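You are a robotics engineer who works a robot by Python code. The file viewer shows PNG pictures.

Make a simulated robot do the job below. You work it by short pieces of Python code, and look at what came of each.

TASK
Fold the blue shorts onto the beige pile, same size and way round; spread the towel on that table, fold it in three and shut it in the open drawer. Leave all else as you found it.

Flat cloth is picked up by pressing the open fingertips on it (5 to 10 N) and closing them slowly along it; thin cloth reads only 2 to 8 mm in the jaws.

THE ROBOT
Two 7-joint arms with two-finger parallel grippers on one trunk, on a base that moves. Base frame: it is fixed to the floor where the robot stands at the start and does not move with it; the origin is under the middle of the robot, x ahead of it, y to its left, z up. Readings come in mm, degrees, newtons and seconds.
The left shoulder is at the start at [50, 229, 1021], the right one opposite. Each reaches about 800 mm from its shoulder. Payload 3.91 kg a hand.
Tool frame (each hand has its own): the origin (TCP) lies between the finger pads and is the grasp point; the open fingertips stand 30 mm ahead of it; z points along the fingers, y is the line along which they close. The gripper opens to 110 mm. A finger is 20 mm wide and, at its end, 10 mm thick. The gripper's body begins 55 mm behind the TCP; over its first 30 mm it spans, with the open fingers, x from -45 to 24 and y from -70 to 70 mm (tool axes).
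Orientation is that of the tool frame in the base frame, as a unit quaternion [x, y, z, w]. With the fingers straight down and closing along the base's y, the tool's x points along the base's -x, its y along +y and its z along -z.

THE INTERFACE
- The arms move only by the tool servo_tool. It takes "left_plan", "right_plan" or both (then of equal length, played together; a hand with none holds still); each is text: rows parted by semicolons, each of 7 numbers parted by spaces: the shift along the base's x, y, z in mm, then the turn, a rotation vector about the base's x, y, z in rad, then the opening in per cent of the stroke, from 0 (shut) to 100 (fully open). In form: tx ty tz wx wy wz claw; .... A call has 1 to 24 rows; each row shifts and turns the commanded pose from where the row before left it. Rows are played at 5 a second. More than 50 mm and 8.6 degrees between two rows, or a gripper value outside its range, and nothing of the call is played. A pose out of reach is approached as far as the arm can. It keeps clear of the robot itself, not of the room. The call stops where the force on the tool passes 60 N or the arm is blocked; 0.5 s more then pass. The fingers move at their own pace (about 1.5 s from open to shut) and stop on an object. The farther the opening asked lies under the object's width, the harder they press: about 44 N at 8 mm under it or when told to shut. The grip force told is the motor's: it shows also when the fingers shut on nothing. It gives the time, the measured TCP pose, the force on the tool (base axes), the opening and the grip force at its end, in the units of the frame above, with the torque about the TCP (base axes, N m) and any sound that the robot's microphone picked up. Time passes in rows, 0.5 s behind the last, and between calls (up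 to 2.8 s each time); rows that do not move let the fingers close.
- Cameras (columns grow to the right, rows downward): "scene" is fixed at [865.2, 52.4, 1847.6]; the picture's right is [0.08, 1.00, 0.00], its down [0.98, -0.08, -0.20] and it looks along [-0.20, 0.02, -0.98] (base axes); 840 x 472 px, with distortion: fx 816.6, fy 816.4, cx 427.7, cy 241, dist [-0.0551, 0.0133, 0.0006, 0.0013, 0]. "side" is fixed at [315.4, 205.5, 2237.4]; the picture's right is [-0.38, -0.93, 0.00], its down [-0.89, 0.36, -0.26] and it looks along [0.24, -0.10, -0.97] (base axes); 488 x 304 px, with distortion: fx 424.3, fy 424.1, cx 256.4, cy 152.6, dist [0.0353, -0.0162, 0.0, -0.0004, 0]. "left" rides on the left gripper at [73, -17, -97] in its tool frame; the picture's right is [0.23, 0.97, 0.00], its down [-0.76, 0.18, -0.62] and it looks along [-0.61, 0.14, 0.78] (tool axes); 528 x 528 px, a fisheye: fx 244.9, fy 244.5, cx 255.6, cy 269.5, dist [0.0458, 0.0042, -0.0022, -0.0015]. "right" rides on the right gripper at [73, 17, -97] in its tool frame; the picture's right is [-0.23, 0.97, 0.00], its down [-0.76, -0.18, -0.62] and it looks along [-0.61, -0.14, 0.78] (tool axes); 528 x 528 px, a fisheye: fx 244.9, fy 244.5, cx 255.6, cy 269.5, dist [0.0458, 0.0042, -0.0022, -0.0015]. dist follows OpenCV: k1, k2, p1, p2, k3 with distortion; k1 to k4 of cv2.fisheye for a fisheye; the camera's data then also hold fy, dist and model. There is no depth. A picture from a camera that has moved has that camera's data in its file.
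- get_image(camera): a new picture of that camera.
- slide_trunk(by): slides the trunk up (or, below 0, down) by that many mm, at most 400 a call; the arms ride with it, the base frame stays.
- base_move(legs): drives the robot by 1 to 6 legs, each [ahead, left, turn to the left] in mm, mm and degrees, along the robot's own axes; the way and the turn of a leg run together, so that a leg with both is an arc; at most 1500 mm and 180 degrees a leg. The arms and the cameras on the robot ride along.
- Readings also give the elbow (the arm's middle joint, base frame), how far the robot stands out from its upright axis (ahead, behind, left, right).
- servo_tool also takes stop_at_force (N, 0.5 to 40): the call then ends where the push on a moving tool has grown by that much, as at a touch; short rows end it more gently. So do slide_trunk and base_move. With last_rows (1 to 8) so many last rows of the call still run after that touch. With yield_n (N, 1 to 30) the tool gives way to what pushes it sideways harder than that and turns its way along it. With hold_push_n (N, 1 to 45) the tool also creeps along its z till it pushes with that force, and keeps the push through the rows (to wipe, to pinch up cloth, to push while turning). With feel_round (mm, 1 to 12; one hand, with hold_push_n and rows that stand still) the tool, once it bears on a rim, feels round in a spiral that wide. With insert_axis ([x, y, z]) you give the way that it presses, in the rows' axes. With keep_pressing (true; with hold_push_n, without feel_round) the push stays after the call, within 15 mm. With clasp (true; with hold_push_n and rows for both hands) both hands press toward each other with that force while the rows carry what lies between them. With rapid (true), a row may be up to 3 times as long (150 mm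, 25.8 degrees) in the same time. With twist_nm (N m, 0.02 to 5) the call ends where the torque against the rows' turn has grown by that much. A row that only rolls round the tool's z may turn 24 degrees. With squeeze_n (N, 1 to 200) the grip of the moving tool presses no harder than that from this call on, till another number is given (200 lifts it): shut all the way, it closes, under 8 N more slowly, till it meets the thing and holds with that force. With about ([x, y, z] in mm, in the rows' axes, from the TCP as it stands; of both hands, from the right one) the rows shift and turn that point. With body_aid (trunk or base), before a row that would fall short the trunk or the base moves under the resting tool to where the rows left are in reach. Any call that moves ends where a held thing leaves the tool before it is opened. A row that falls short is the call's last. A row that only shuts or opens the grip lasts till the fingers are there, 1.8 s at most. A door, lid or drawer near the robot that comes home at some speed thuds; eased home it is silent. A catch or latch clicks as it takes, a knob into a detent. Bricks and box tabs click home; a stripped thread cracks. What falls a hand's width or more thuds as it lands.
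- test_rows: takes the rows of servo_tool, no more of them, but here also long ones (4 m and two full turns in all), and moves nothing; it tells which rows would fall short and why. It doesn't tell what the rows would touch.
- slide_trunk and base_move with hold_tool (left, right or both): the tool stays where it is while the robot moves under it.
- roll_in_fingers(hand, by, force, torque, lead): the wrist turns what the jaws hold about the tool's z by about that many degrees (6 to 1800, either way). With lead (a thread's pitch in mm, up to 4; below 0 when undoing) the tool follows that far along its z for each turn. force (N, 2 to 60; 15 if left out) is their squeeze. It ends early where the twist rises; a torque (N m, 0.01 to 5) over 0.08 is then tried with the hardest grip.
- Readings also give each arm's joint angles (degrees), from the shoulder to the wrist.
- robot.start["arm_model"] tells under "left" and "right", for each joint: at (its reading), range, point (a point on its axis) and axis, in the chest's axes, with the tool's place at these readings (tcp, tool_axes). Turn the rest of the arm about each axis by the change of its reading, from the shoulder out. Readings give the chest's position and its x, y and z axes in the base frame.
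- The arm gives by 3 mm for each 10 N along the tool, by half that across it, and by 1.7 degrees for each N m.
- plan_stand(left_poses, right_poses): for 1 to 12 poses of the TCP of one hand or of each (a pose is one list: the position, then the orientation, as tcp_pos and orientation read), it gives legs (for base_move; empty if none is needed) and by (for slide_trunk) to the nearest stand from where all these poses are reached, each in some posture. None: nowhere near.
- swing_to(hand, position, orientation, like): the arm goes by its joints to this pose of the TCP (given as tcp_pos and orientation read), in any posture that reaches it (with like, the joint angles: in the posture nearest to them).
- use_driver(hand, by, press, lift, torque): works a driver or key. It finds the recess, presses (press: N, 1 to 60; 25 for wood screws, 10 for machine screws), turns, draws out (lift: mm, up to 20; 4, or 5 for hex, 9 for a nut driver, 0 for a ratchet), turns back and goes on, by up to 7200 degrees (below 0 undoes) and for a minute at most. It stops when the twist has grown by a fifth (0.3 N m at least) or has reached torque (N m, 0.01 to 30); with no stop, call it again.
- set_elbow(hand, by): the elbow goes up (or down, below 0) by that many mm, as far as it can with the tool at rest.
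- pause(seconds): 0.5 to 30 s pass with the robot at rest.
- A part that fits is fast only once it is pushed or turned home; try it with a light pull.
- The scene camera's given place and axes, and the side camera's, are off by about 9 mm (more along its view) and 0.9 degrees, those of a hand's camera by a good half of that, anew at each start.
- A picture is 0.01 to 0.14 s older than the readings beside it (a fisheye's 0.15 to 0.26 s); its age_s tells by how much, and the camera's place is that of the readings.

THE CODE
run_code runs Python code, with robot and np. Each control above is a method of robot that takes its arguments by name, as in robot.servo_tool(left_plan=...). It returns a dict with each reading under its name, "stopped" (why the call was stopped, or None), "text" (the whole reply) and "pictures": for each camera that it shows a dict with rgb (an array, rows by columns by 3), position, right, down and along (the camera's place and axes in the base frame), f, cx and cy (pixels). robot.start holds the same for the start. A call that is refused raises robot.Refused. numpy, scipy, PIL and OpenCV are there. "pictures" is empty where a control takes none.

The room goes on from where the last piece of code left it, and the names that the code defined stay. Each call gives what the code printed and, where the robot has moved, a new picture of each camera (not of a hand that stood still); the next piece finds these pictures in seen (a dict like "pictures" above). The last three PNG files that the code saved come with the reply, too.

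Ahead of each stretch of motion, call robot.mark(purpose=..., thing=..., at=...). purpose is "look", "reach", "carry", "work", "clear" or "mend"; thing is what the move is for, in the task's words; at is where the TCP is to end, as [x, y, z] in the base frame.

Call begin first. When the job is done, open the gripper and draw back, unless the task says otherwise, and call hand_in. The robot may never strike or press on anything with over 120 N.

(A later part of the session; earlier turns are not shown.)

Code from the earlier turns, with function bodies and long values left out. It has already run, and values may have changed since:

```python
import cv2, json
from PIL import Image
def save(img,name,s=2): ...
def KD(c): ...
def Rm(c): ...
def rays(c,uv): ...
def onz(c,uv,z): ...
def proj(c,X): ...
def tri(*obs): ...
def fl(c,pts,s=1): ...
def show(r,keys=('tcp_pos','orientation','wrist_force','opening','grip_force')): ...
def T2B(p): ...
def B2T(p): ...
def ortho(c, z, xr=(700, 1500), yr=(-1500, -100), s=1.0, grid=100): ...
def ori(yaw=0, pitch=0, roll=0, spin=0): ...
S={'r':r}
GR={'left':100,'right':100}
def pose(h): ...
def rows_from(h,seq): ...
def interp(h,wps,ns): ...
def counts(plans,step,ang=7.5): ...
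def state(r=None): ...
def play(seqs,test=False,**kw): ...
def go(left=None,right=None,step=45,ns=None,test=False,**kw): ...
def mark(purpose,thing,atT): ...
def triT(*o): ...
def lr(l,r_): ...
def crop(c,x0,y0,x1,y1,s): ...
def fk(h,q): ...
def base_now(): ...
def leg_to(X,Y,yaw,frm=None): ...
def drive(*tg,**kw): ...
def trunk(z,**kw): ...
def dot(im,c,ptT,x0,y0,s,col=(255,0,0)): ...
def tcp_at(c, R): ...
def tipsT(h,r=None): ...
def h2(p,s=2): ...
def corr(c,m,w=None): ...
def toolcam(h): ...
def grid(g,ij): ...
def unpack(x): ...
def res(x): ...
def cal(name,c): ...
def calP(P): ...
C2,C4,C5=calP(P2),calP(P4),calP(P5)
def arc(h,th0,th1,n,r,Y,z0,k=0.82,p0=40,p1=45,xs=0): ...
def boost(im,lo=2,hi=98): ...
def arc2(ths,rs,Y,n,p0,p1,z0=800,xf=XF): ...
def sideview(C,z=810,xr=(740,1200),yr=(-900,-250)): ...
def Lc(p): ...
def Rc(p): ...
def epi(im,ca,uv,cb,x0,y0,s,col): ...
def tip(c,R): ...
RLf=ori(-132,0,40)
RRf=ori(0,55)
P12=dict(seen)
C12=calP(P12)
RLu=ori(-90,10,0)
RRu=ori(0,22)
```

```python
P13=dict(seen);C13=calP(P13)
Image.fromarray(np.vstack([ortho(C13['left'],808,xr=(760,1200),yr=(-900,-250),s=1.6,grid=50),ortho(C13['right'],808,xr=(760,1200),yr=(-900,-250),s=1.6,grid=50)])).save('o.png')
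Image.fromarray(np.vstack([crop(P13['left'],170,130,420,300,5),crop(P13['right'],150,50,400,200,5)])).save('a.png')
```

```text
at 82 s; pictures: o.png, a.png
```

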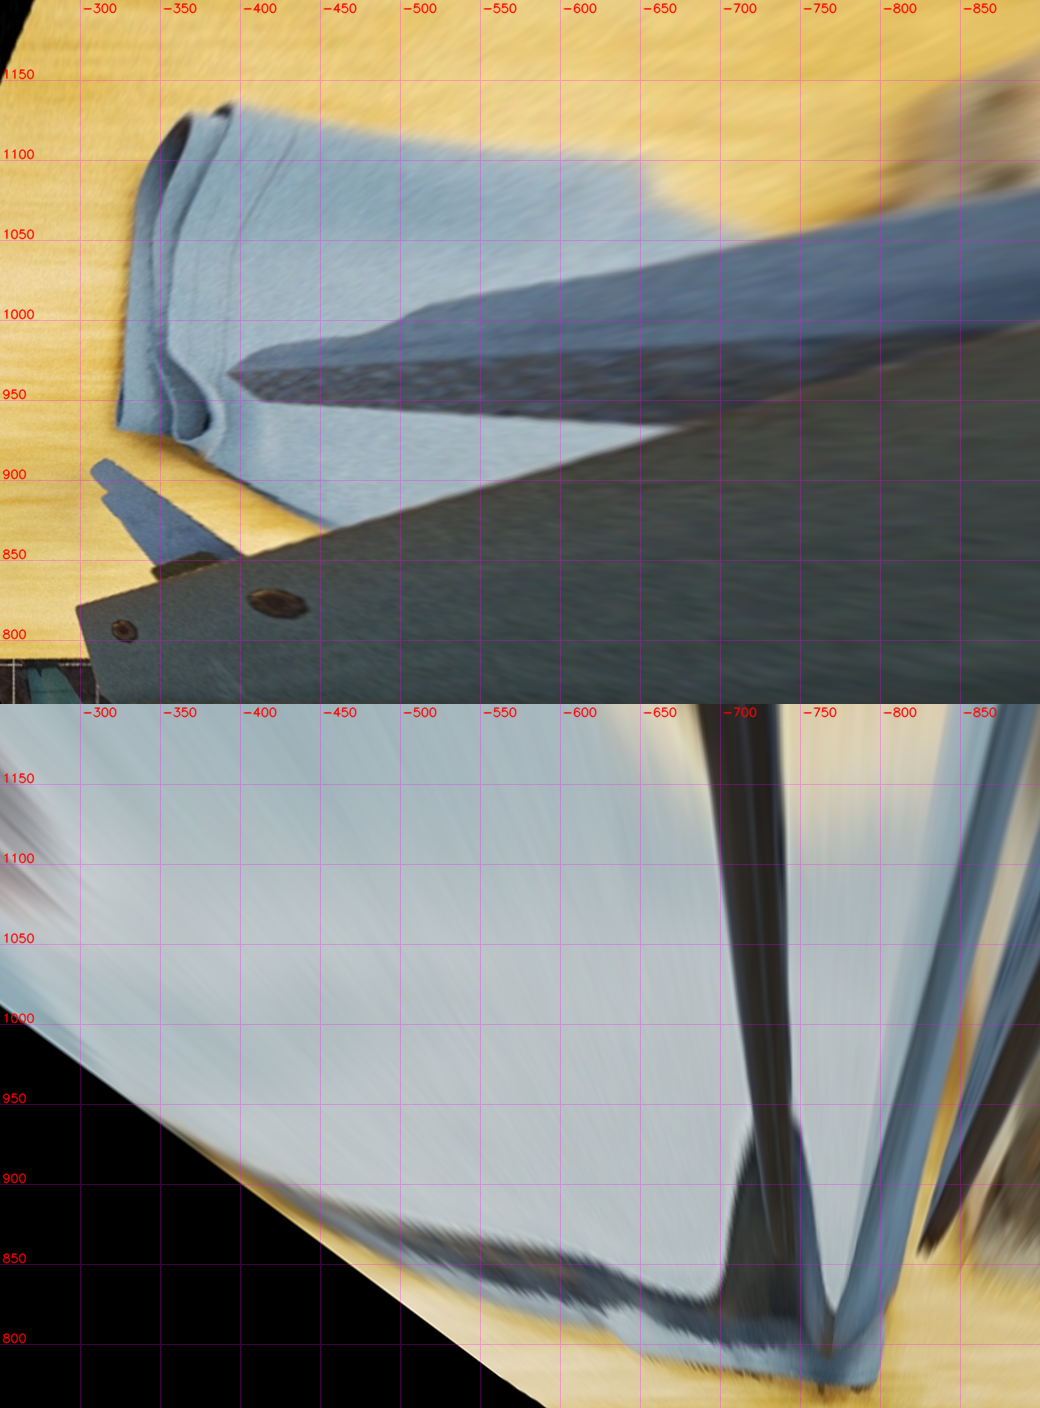

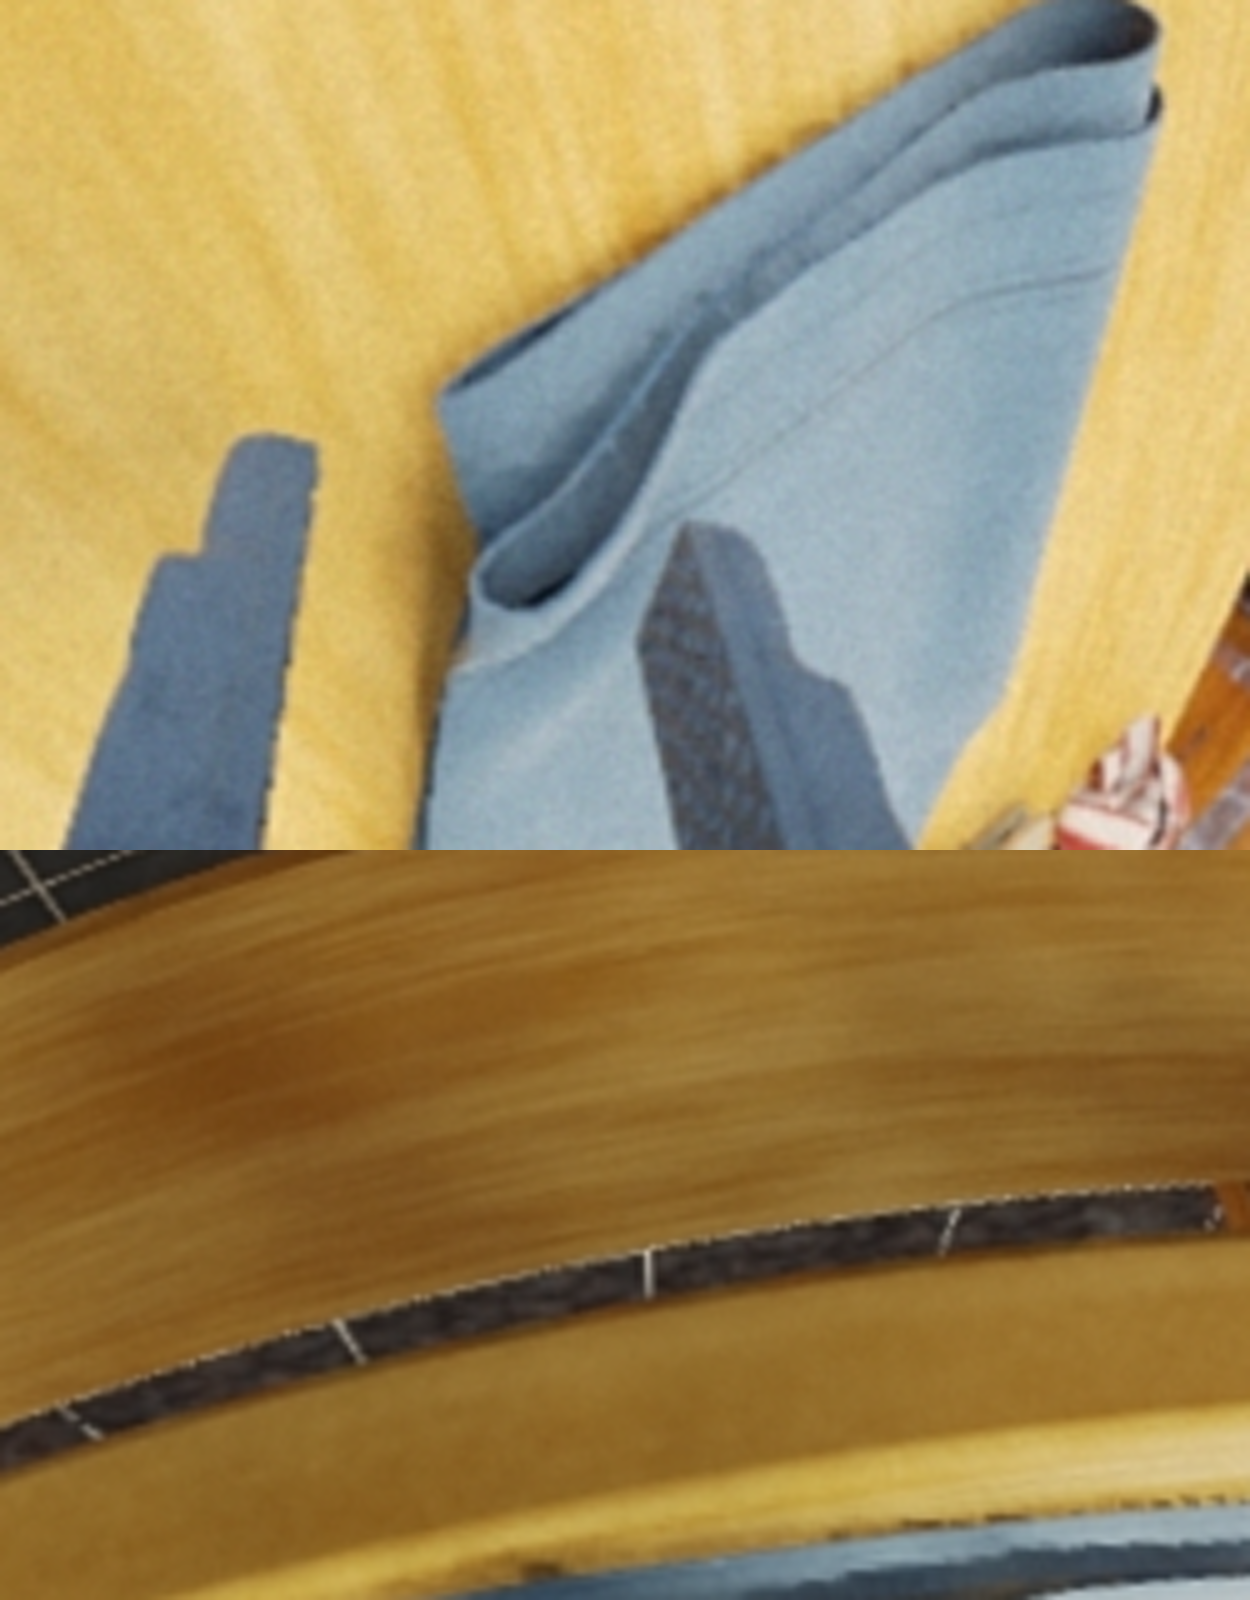

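```python
def play(seqs,test=False,force=False,**kw):
    a={h+'_plan':rows_from(h,s) for h,s in seqs.items()}
    t=robot.test_rows(**a)
    if test or ('every row is in reach' not in t['text'] and not force):
        print('TEST:',t['text']);
        if test: return t
        raise RuntimeError('not played')
    r=robot.servo_tool(**a,**kw);S['r']=r
    for h,s in seqs.items():
        GR[h]=s[-1][2] if (r['stopped'] is None and 'out of reach' not in r['text']) or s[0][2]==s[-1][2] else r[h+'_opening']/1.1
    state(r);return r
GR['left']=43.7/1.1;GR['right']=49.1/1.1
mark('reach','blue shorts',(970,-960,990))
Ra=ori(-105,0,22);Rb=ori(-15,5,0);Rc_=ori(0,38);Rd=ori(0,8)
r=go(left=[(tip((915,-325,885),Ra),Ra,45),(tip((810,-420,960),Rb),Rb,55)],right=[(tip((815,-778,868),ori(0,42)),ori(0,42),50),(tip((870,-720,960),Rd),Rd,55)])
drive((490,-870,0));
```

```text
stopped: None t 85.9 base [ 377.7 -628.3] -3.9 chest z 1054.0
 left: T[ 807.7 -420.2  989.7] z-axis[   9.   -2. -100.] y-axis[26. 97.  0.] F[0.4 0.2 0.1] open 60.3 grip 0.0 q[  97.   50.  -75.  110.   97. -104.   46.] elbow[ 639. -174. 1084.]
 right: T[ 865.1 -719.9  990. ] z-axis[ 14.   0. -99.] y-axis[ -0. 100.   0.] F[-0.   0.3  0.3] open 61.1 grip 0.0 q[ 119.   26. -107.   92.  -71.   82. -118.] elbow[ 680. -976. 1189.]
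  ["left joints allow a turn about the tool's z of: [210.0, -120.0]", "right joints allow a turn about the tool's z of: [310.0, -50.0]"]
[[112.3, -241.7, 0.0]]
stopped: None t 88.6 base [ 492.  -868.5] -3.9 chest z 1053.9
 left: T[ 919.5 -660.   989.9] z-axis[   9.   -2. -100.] y-axis[25. 97.  0.] F[0.2 0.3 0.3] open 60.3 grip 0.1 q[  97.   50.  -75.  110.   97. -104.   46.] elbow[ 750. -415. 1084.]
 right: T[ 977.7 -959.7  989.7] z-axis[ 14.   0. -99.] y-axis[ -0. 100.   0.] F[-0.7 -0.   0.1] open 61.1 grip 0.0 q[ 119.   26. -107.   92.  -71.   82. -118.] elbow[  793. -1217.  1189.]
at 89 s; pictures: scene, right, left, side
```

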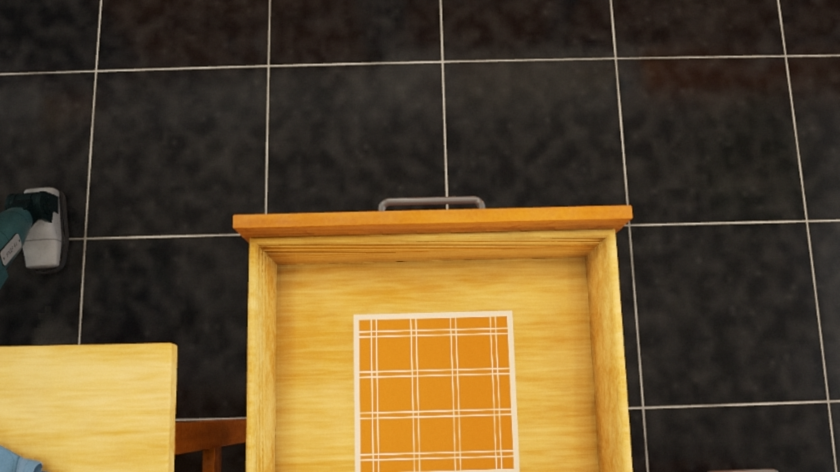

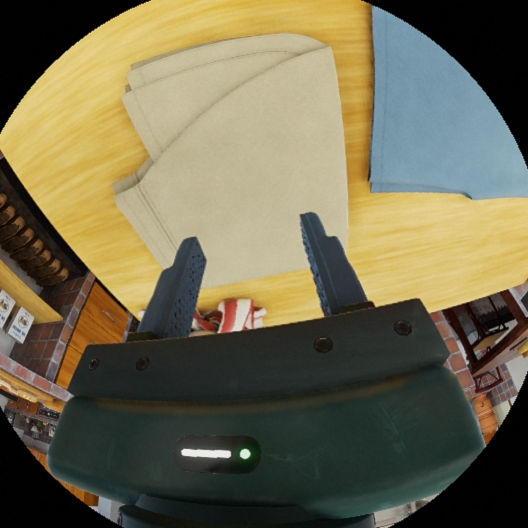

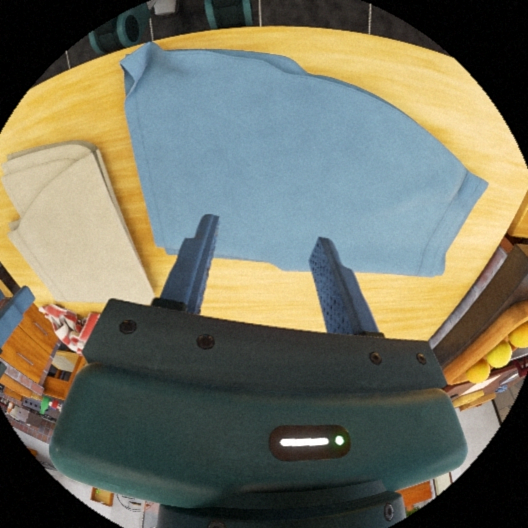

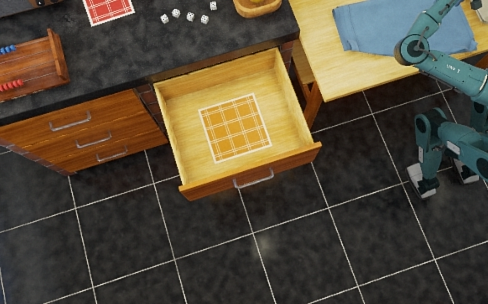

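```python
P14=dict(seen);C14=calP(P14)
Image.fromarray(np.vstack([ortho(C14['left'],806,xr=(740,1220),yr=(-1000,-280),s=1.6,grid=50),ortho(C14['right'],822,xr=(740,1220),yr=(-1300,-580),s=1.6,grid=50)])).save('o.png')
Image.fromarray(crop(P14['left'],90,20,240,140,7)).save('a.png')
print('pile NL',triT((C14['right'],(331.5,46.5)),(C14['left'],(96,150))))
print('pile FL',triT((C14['right'],(350,262)),(C2['right'],h2((648,355))),(C2['left'],h2((238,333)))))
print('pile waist near',triT((C14['right'],(114,195)),(C2['right'],(160+105/5,30+528/5))))
print('pile hem top',triT((C14['right'],(123,99)),(C2['right'],(160+180/5,30+235/5))))
print('pile hem low',triT((C14['right'],(128,76)),(C2['right'],(160+198/5,30+165/5))))
print('blue inner hem',triT((C14['right'],(370,191)),(C14['left'],(165,252))))
```

```text
pile NL (array([ 885.9, -858.7,  817.6]), [0.8, 0.8])
pile FL (array([1154. , -856.5,  832.1]), [7.1, 6.9, 4.1])
pile waist near (array([  982.2, -1132.3,   813.4]), [0.5, 0.5])
pile hem top (array([  882.9, -1064.8,   812.1]), [0.3, 0.3])
pile hem low (array([  862.5, -1052.3,   806.4]), [0.6, 0.6])
blue inner hem (array([1060.8, -816.1,  804.5]), [1.2, 1.2])
at 89 s; pictures: o.png, a.png
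```

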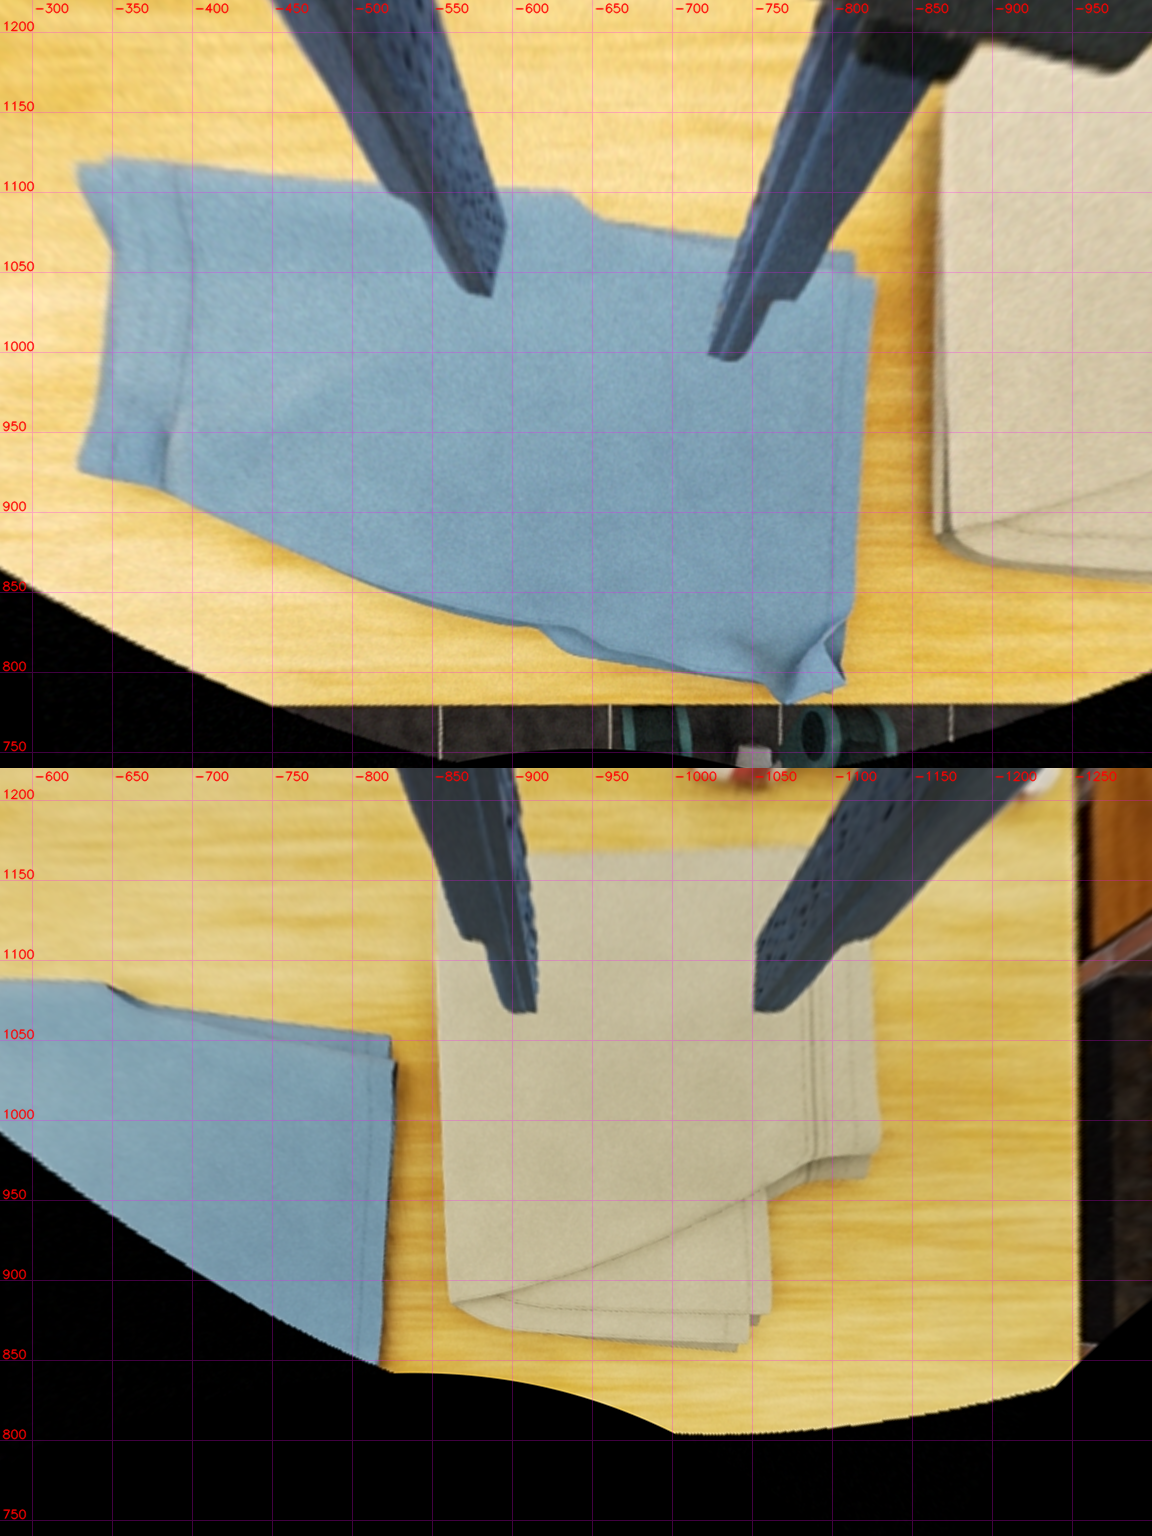

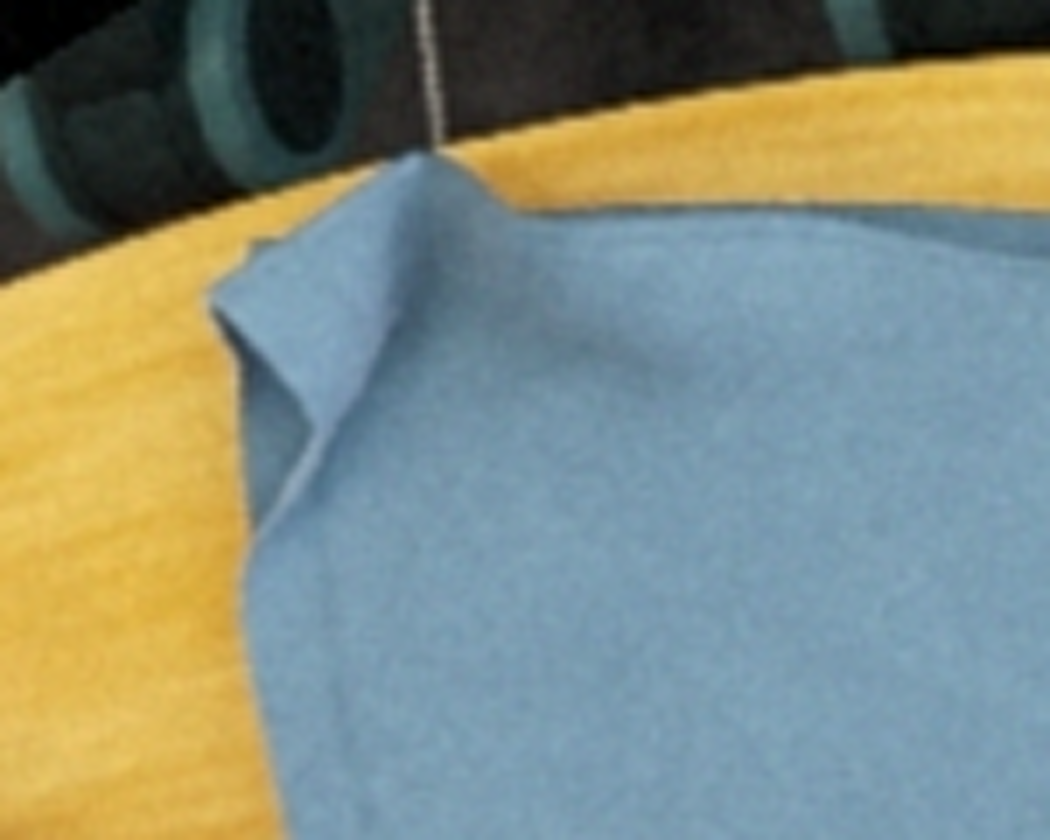

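```python
Rh=ori(-3,0,4)
mark('reach','blue shorts',(1022,-807,828))
r=go(left=[(tip((835,-770,880),Rh),Rh,48),(tip((828,-792,838),Rh),Rh,46)],right=[(tip((1020,-830,885),Rh),Rh,48),(tip((1022,-805,838),Rh),Rh,46)])
```

```text
stopped: None t 90.4 base [ 492.1 -868.8] -3.9 chest z 1054.3
 left: T[ 828.3 -794.5  867.5] z-axis[   0.    7. -100.] y-axis[  5. 100.   7.] F[0.1 0.1 0.3] open 50.2 grip 0.1 q[ 87.  29. -87. 122.  89. -97.  89.] elbow[ 819. -508. 1043.]
 right: T[1022.  -807.6  867.2] z-axis[   1.    7. -100.] y-axis[  5. 100.   7.] F[-0.2 -0.  -0.2] open 50.2 grip 0.1 q[ 100.   -4. -108.   57.  -69.   77. -120.] elbow[  844. -1060.  1102.]
  ["left joints allow a turn about the tool's z of: [260.0, -80.0]", "right joints allow a turn about the tool's z of: [310.0, -50.0]"]
at 90 s; pictures: scene, right, left, side
```

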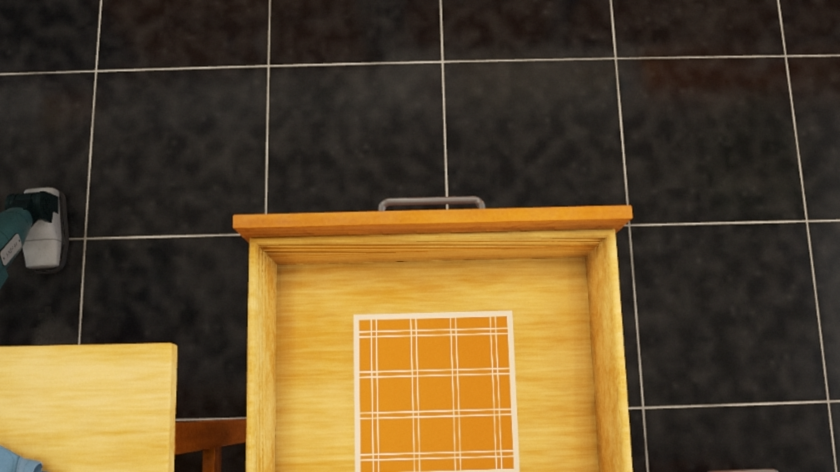

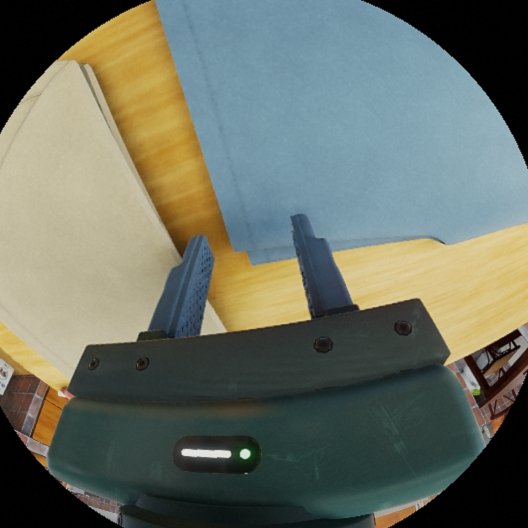

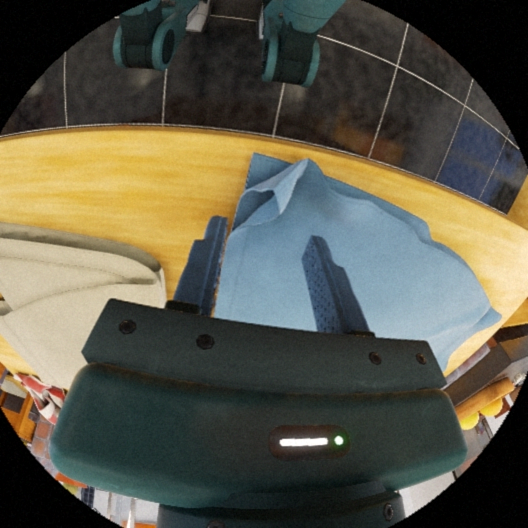

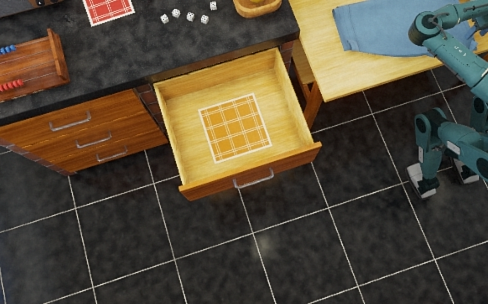

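```python
P15=dict(seen);C15=calP(P15)
def foot(im,h,xr,yr,s,r=None):
    t=tipsT(h,r)
    for k in (0,3):
        a,b,c=t[k],t[k+1],t[k+2];q=np.array([a,b,b+c-a,c])
        cv2.polylines(im,[np.c_[(yr[1]-q[:,1])*s,(xr[1]-q[:,0])*s].round().astype(np.int32)],True,(255,0,0),1)
    return im
def under(h,C,z,w=80,s=4,grid=20):
    c=tipsT(h)[[0,2,3,5]].mean(0);xr=(int(c[0]-w),int(c[0]+w));yr=(int(c[1]-w),int(c[1]+w))
    return foot(ortho(C[h],z,xr=xr,yr=yr,s=s,grid=grid),h,xr,yr,s)
Image.fromarray(np.hstack([under('left',C15,802),under('right',C15,804)])).save('o.png')
Image.fromarray(crop(P15['left'],200,130,370,270,6)).save('a.png')
```

```text
at 90 s; pictures: o.png, a.png
```

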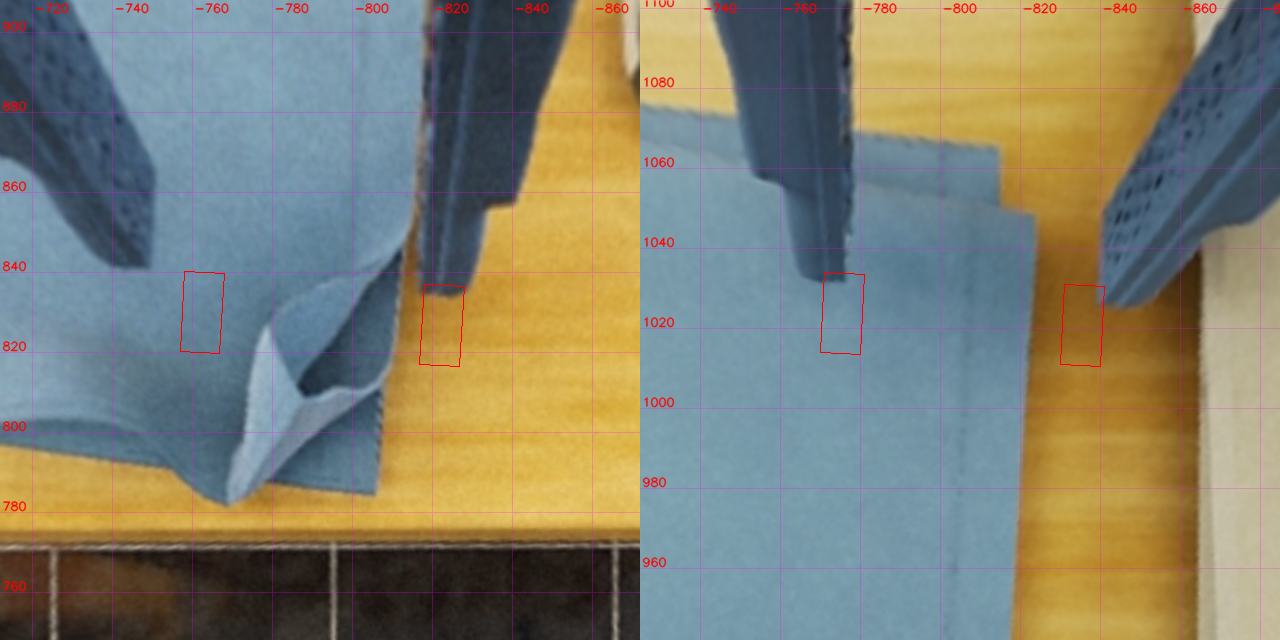

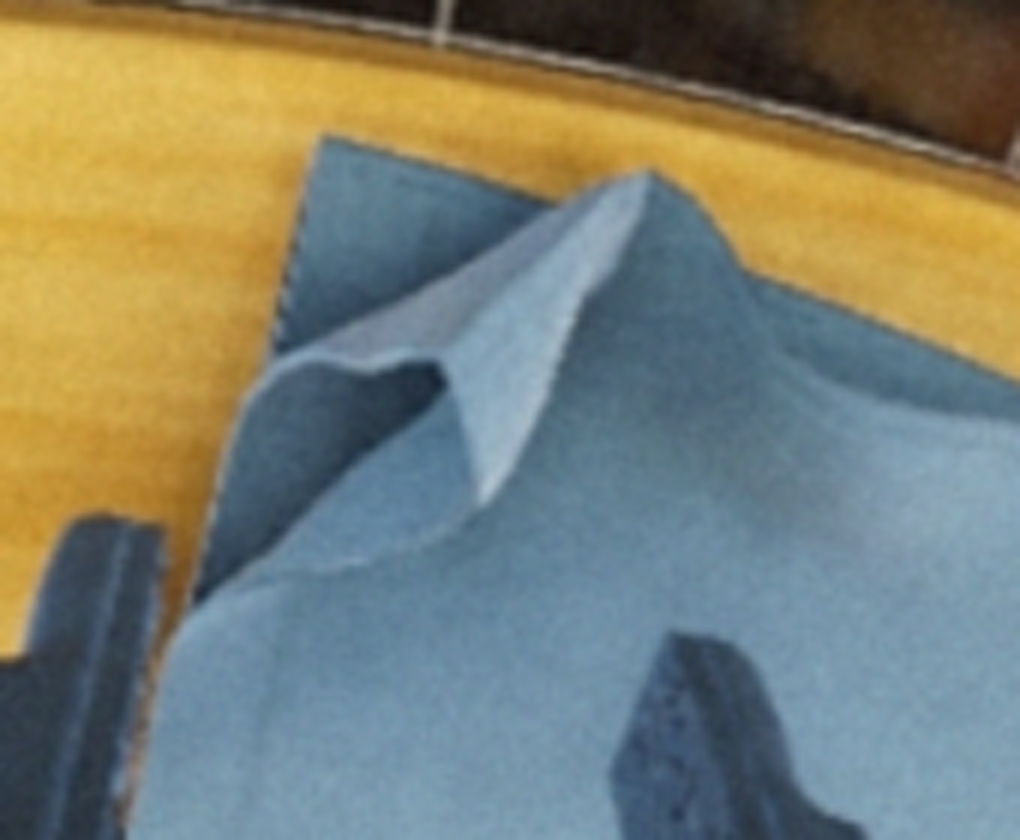

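```python
go(left=[(tip((846,-795,806),Rh),Rh,46)],right=[(tip((1022,-805,808),Rh),Rh,46)],step=10)
r=go(left=[(None,None,46)],right=[(None,None,46)],ns=[5],hold_push_n=7)
for h in ('left','right'): print(h,tipsT(h)[[0,3]])
```

```text
stopped: None t 91.7 base [ 492.1 -868.8] -3.9 chest z 1054.3
 left: T[ 845.8 -797.2  836.3] z-axis[   0.    7. -100.] y-axis[  5. 100.   7.] F[-0.   0.2  0.4] open 50.2 grip 0.1 q[ 84.  28. -90. 118.  84. -94.  86.] elbow[ 821. -510. 1026.]
 right: T[1022.2 -807.7  838.6] z-axis[  -0.    7. -100.] y-axis[  5. 100.   7.] F[ 0.  -0.1  0. ] open 50.2 grip 0.0 q[  97.   -4. -109.   56.  -71.   74. -120.] elbow[  846. -1058.  1085.]
  ["left joints allow a turn about the tool's z of: [250.0, -90.0]", "right joints allow a turn about the tool's z of: [300.0, -50.0]"]
stopped: None t 92.9 base [ 492.1 -868.8] -3.9 chest z 1054.4
 left: T[ 845.2 -796.8  830.6] z-axis[   1.    7. -100.] y-axis[  5. 100.   7.] F[ 0.6 -1.1  7.3] open 50.2 grip 0.2 q[ 84.  29. -90. 118.  83. -94.  86.] elbow[ 820. -509. 1023.]
 right: T[1022.1 -806.7  834.6] z-axis[   0.    7. -100.] y-axis[  5. 100.   7.] F[-0.5 -0.3  7.5] open 50.2 grip 0.0 q[  96.   -4. -109.   56.  -71.   74. -120.] elbow[  846. -1056.  1083.]
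  ["left joints allow a turn about the tool's z of: [250.0, -90.0]", "right joints allow a turn about the tool's z of: [300.0, -50.0]"]
left [[ 834.1 -819.2  798.9]
 [ 836.8 -769.2  802.3]]
right [[1011.  -829.1  802.9]
 [1013.6 -779.1  806.4]]
at 93 s; pictures: scene, right, left, side
```

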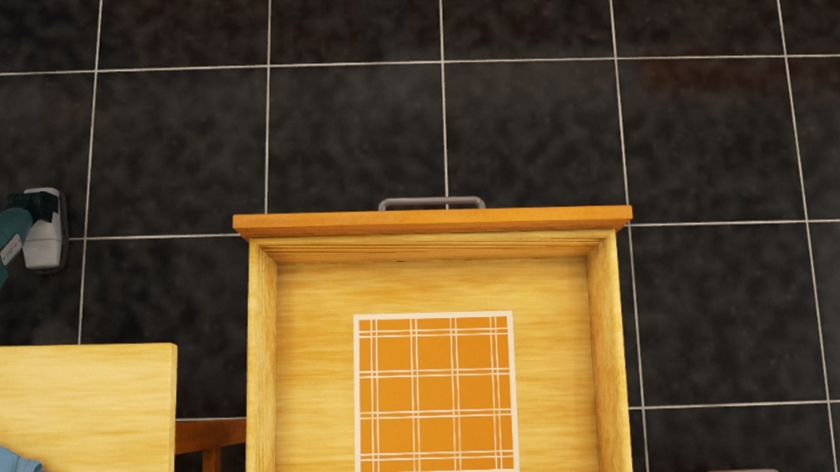

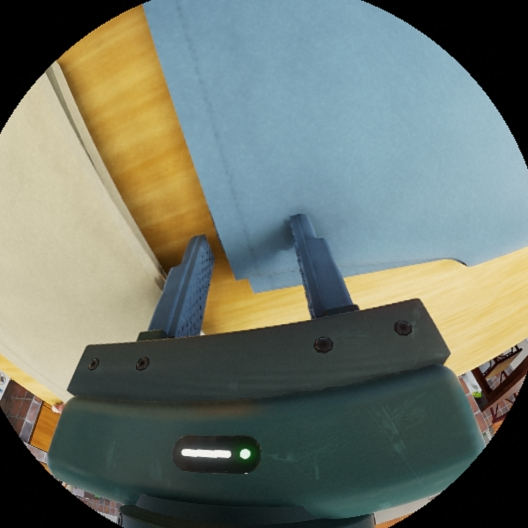

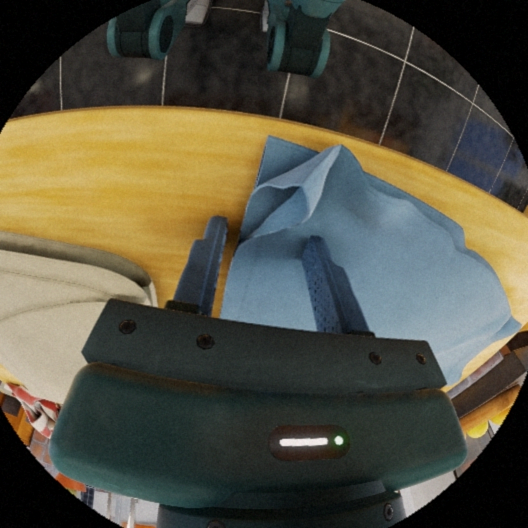

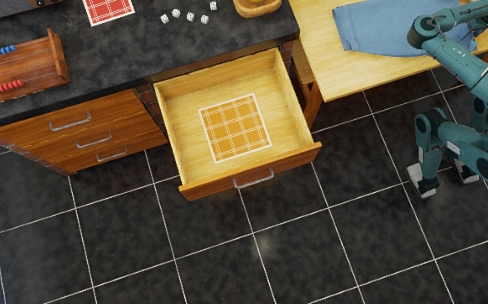

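```python
pl,Rl=pose('left');pr,Rr=pose('right')
r=go(left=[(pl+[1,20,0],None,0),(None,None,0)],right=[(pr+[1,20,0],None,0),(None,None,0)],ns=[10,4],hold_push_n=7)
```

```text
stopped: None t 95.9 base [ 492.1 -868.8] -3.9 chest z 1054.3
 left: T[ 846.9 -777.7  833.6] z-axis[   1.    6. -100.] y-axis[  5. 100.   6.] F[ 2.8 -2.3  7. ] open 6.2 grip 13.9 q[ 84.  32. -90. 120.  83. -94.  84.] elbow[ 810. -491. 1025.]
 right: T[1022.3 -787.4  835.5] z-axis[   0.    7. -100.] y-axis[  5. 100.   7.] F[-2.3 -2.4  7. ] open 8.3 grip 16.6 q[  96.   -8. -109.   51.  -71.   75. -121.] elbow[  843. -1036.  1078.]
  ["left joints allow a turn about the tool's z of: [250.0, -90.0]", "right joints allow a turn about the tool's z of: [300.0, -50.0]"]
at 96 s; pictures: scene, right, left, side
```

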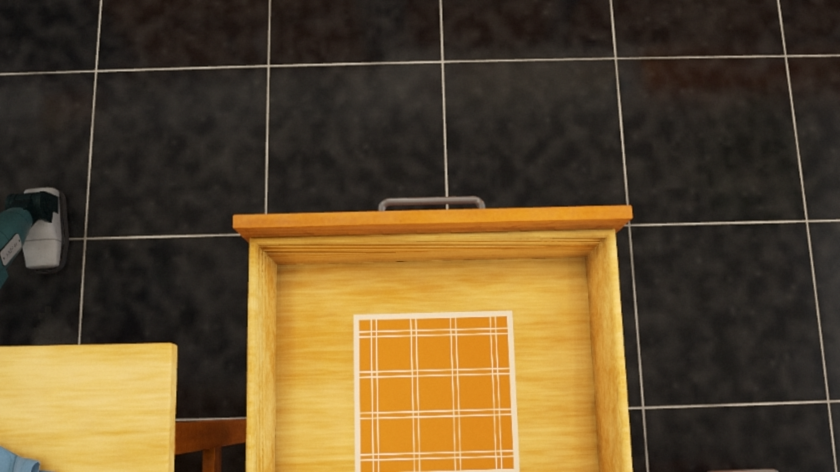

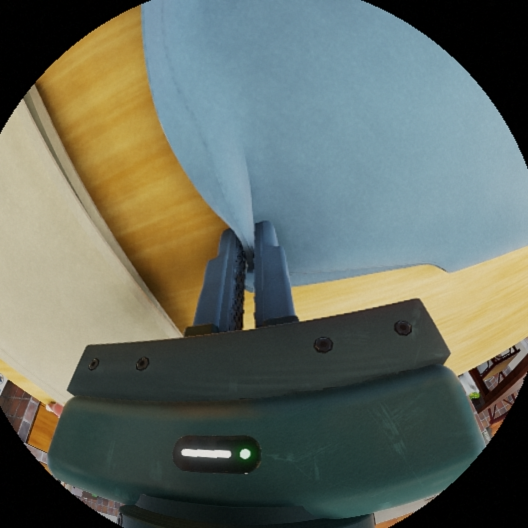

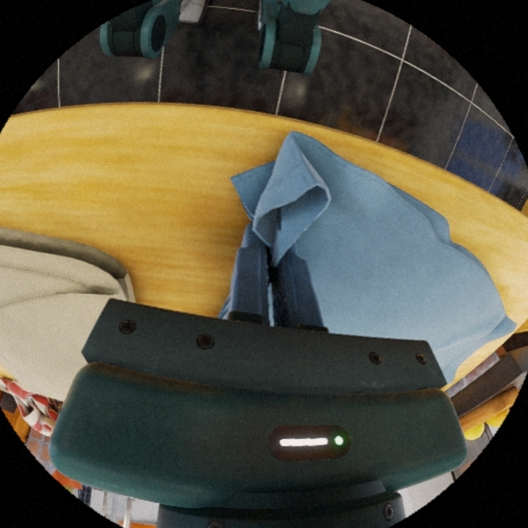

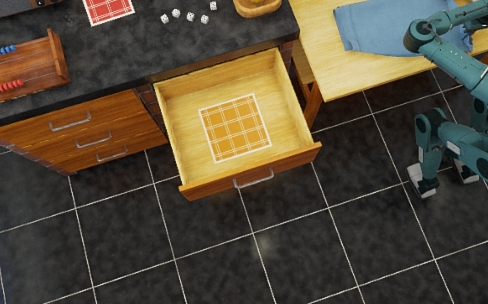

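```python
mark('carry','blue shorts',(1101,-1032,862))
Rm1=ori(-2,0,12)
r=go(left=[(tip((856,-785,840),Rh),Rh,0),(tip((868,-825,858),Rm1),Rm1,0)],right=[(tip((1025,-794,843),Rh),Rh,0),(tip((1037,-832,860),Rm1),Rm1,0)],step=15)
```

```text
stopped: None t 98.9 base [ 492.1 -868.8] -3.9 chest z 1052.5
 left: T[ 866.9 -829.7  883.8] z-axis[  1.  21. -98.] y-axis[ 3. 98. 21.] F[ 0.2  0.3 -0.1] open 4.7 grip 7.4 q[  94.   17.  -91.  106.   93. -101.   87.] elbow[ 841. -569. 1074.]
 right: T[1037.5 -837.4  885.9] z-axis[  1.  21. -98.] y-axis[ 4. 98. 21.] F[-0.4  0.6 -0.5] open 6.8 grip 9.5 q[ 100.    5. -104.   62.  -68.   74. -125.] elbow[  846. -1109.  1100.]
  ["left joints allow a turn about the tool's z of: [250.0, -80.0]", "right joints allow a turn about the tool's z of: [310.0, -50.0]"]
at 99 s; pictures: scene, right, left, side
```

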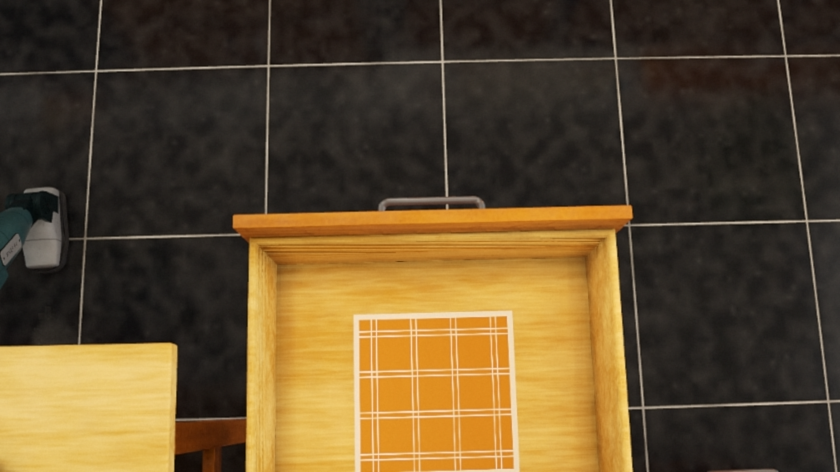

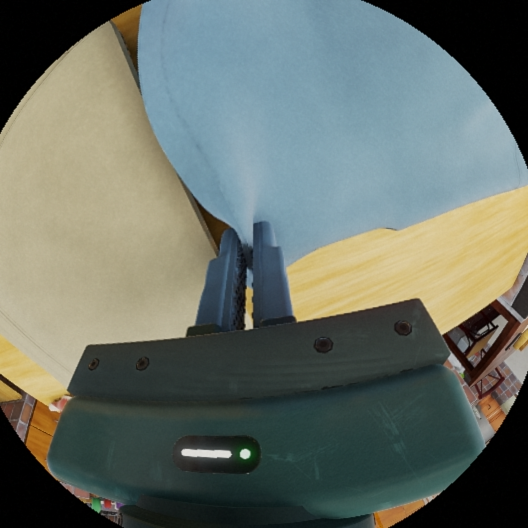

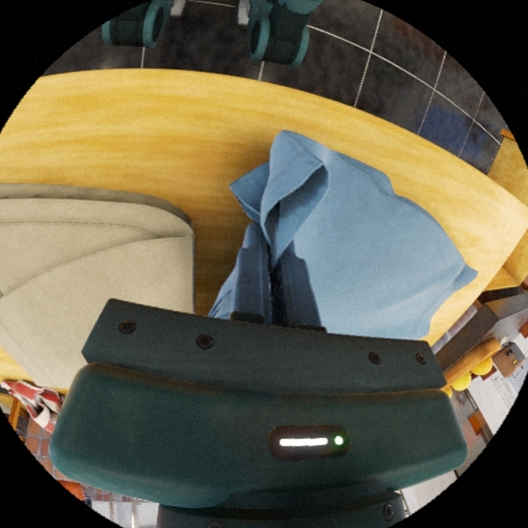

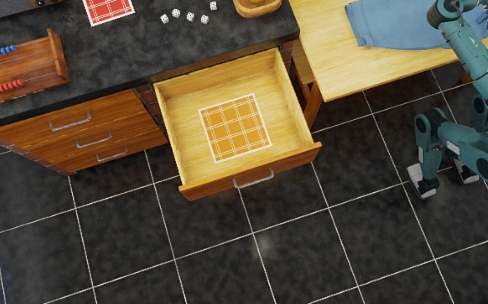

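```python
Rm2=ori(1,0,18)
r=go(left=[(tip((928,-1034,858),Rm2),Rm2,0),(tip((928,-1032,836),Rm2),Rm2,0)],right=[(tip((1099,-1033,862),Rm2),Rm2,0),(tip((1099,-1031,840),Rm2),Rm2,0)],step=18)
```

```text
TEST: left hand would fall short: row 12, 13 (row 12: joint 2 at its end (1 is at the shoulder); short by 17.0 mm and 0.0 degrees; no clear posture reaches the last pose from here; it does with the base 0.0 mm ahead and -100.0 to the left and the trunk moved by 150.0; with body_aid the robot looks for a place from which the rows are in reach)
Traceback (most recent call last):
  File "code48", line 3, in <module>
    r=go(left=[(tip((928,-1034,858),Rm2),Rm2,0),(tip((928,-1032,836),Rm2),Rm2,0)],right=[(tip((1099,-1033,862),Rm2),Rm2,0),(tip((1099,-1031,840),Rm2),Rm2,0)],step=18)
  File "code6", line 52, in go
    return play({h:interp(h,w,ns) for h,w in plans.items()},test=test,**kw)
  File "code41", line 8, in play
    raise RuntimeError('not played')
RuntimeError: not played
at 99 s; pictures: scene, side
```

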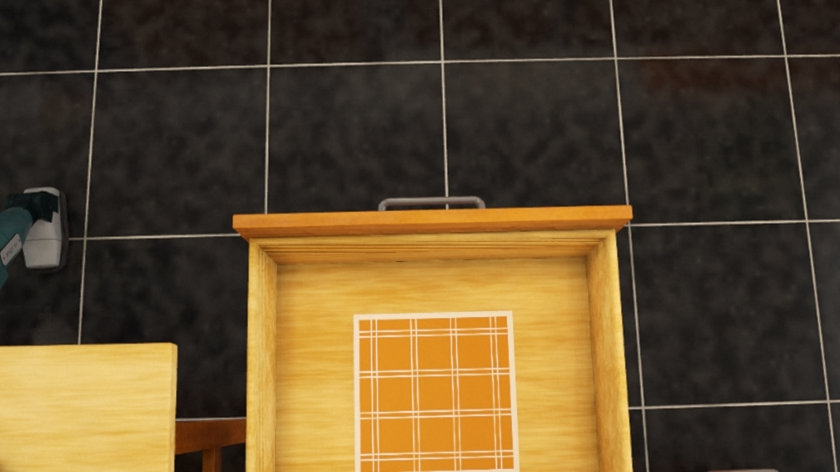

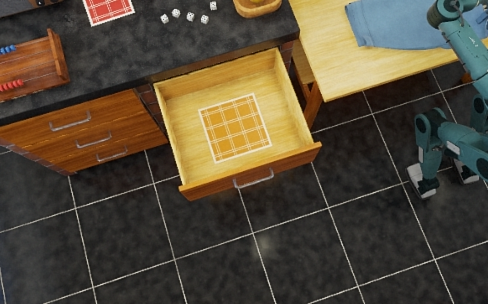

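```python
Rm2=ori(1,0,5)
r=go(left=[(tip((928,-1034,858),Rm2),Rm2,0),(tip((928,-1032,836),Rm2),Rm2,0)],right=[(tip((1099,-1033,862),Rm2),Rm2,0),(tip((1099,-1031,840),Rm2),Rm2,0)],step=18)
```

```text
stopped: None t 102.2 base [ 492.1 -868.8] -3.9 chest z 1051.2
 left: T[  928.2 -1035.9   866.9] z-axis[   0.    9. -100.] y-axis[ -2. 100.   9.] F[ 1.7 -0.8  4.4] open 4.9 grip 8.5 q[ 91. -21. -90.  52.  90. -95.  74.] elbow[ 822. -772. 1056.]
 right: T[ 1098.9 -1034.    870.8] z-axis[  -1.    8. -100.] y-axis[ -1. 100.   8.] F[ 0.2 -0.7  1.7] open 7.0 grip 9.1 q[  98.   20. -106.   53.  -71.   82. -150.] elbow[  835. -1188.  1088.]
  ["left joints allow a turn about the tool's z of: [240.0, -100.0]", "right joints allow a turn about the tool's z of: [330.0, -20.0]"]
at 102 s; pictures: scene, right, left, side
```

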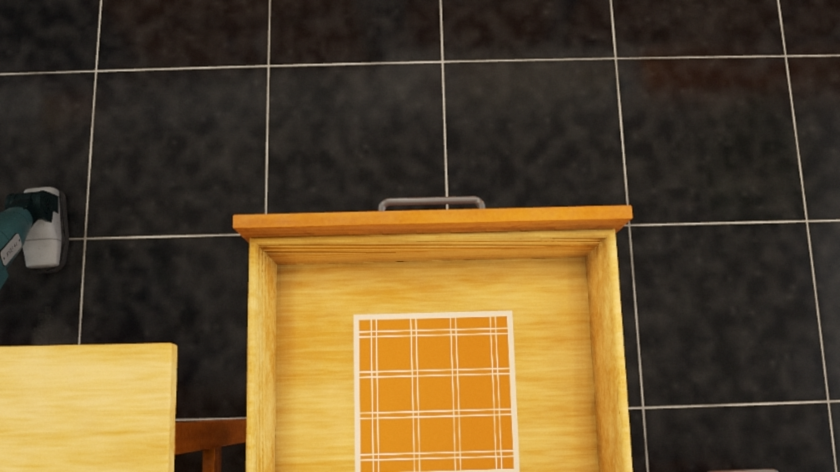

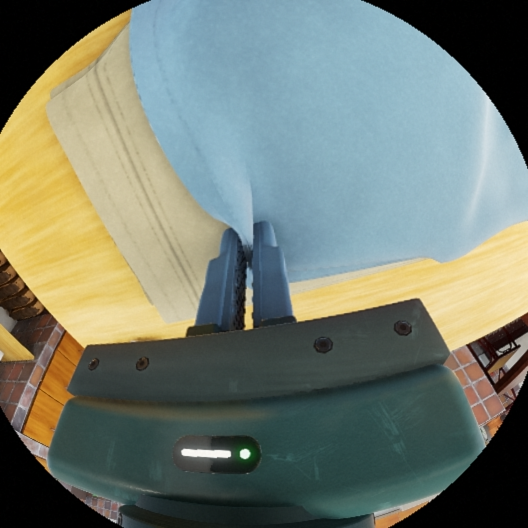

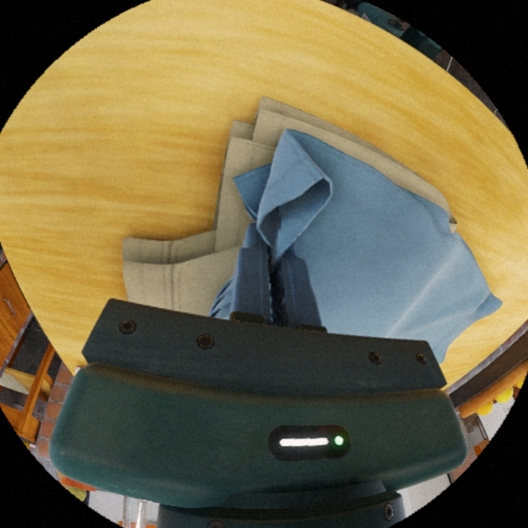

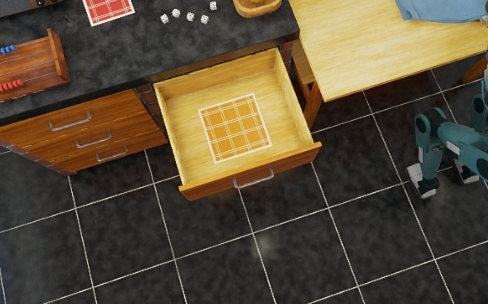

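```python
P16=dict(seen);C16=calP(P16)
Image.fromarray(np.vstack([np.hstack([ortho(C16['left'],826,xr=(820,1060),yr=(-1160,-780),s=2,grid=50),ortho(C16['right'],828,xr=(970,1210),yr=(-1160,-780),s=2,grid=50)])])).save('o.png');
Image.fromarray(ortho(C16['side'],808,xr=(760,1150),yr=(-950,-450),s=1.6,grid=50)).save('a.png')
```

```text
at 102 s; pictures: o.png, a.png
```

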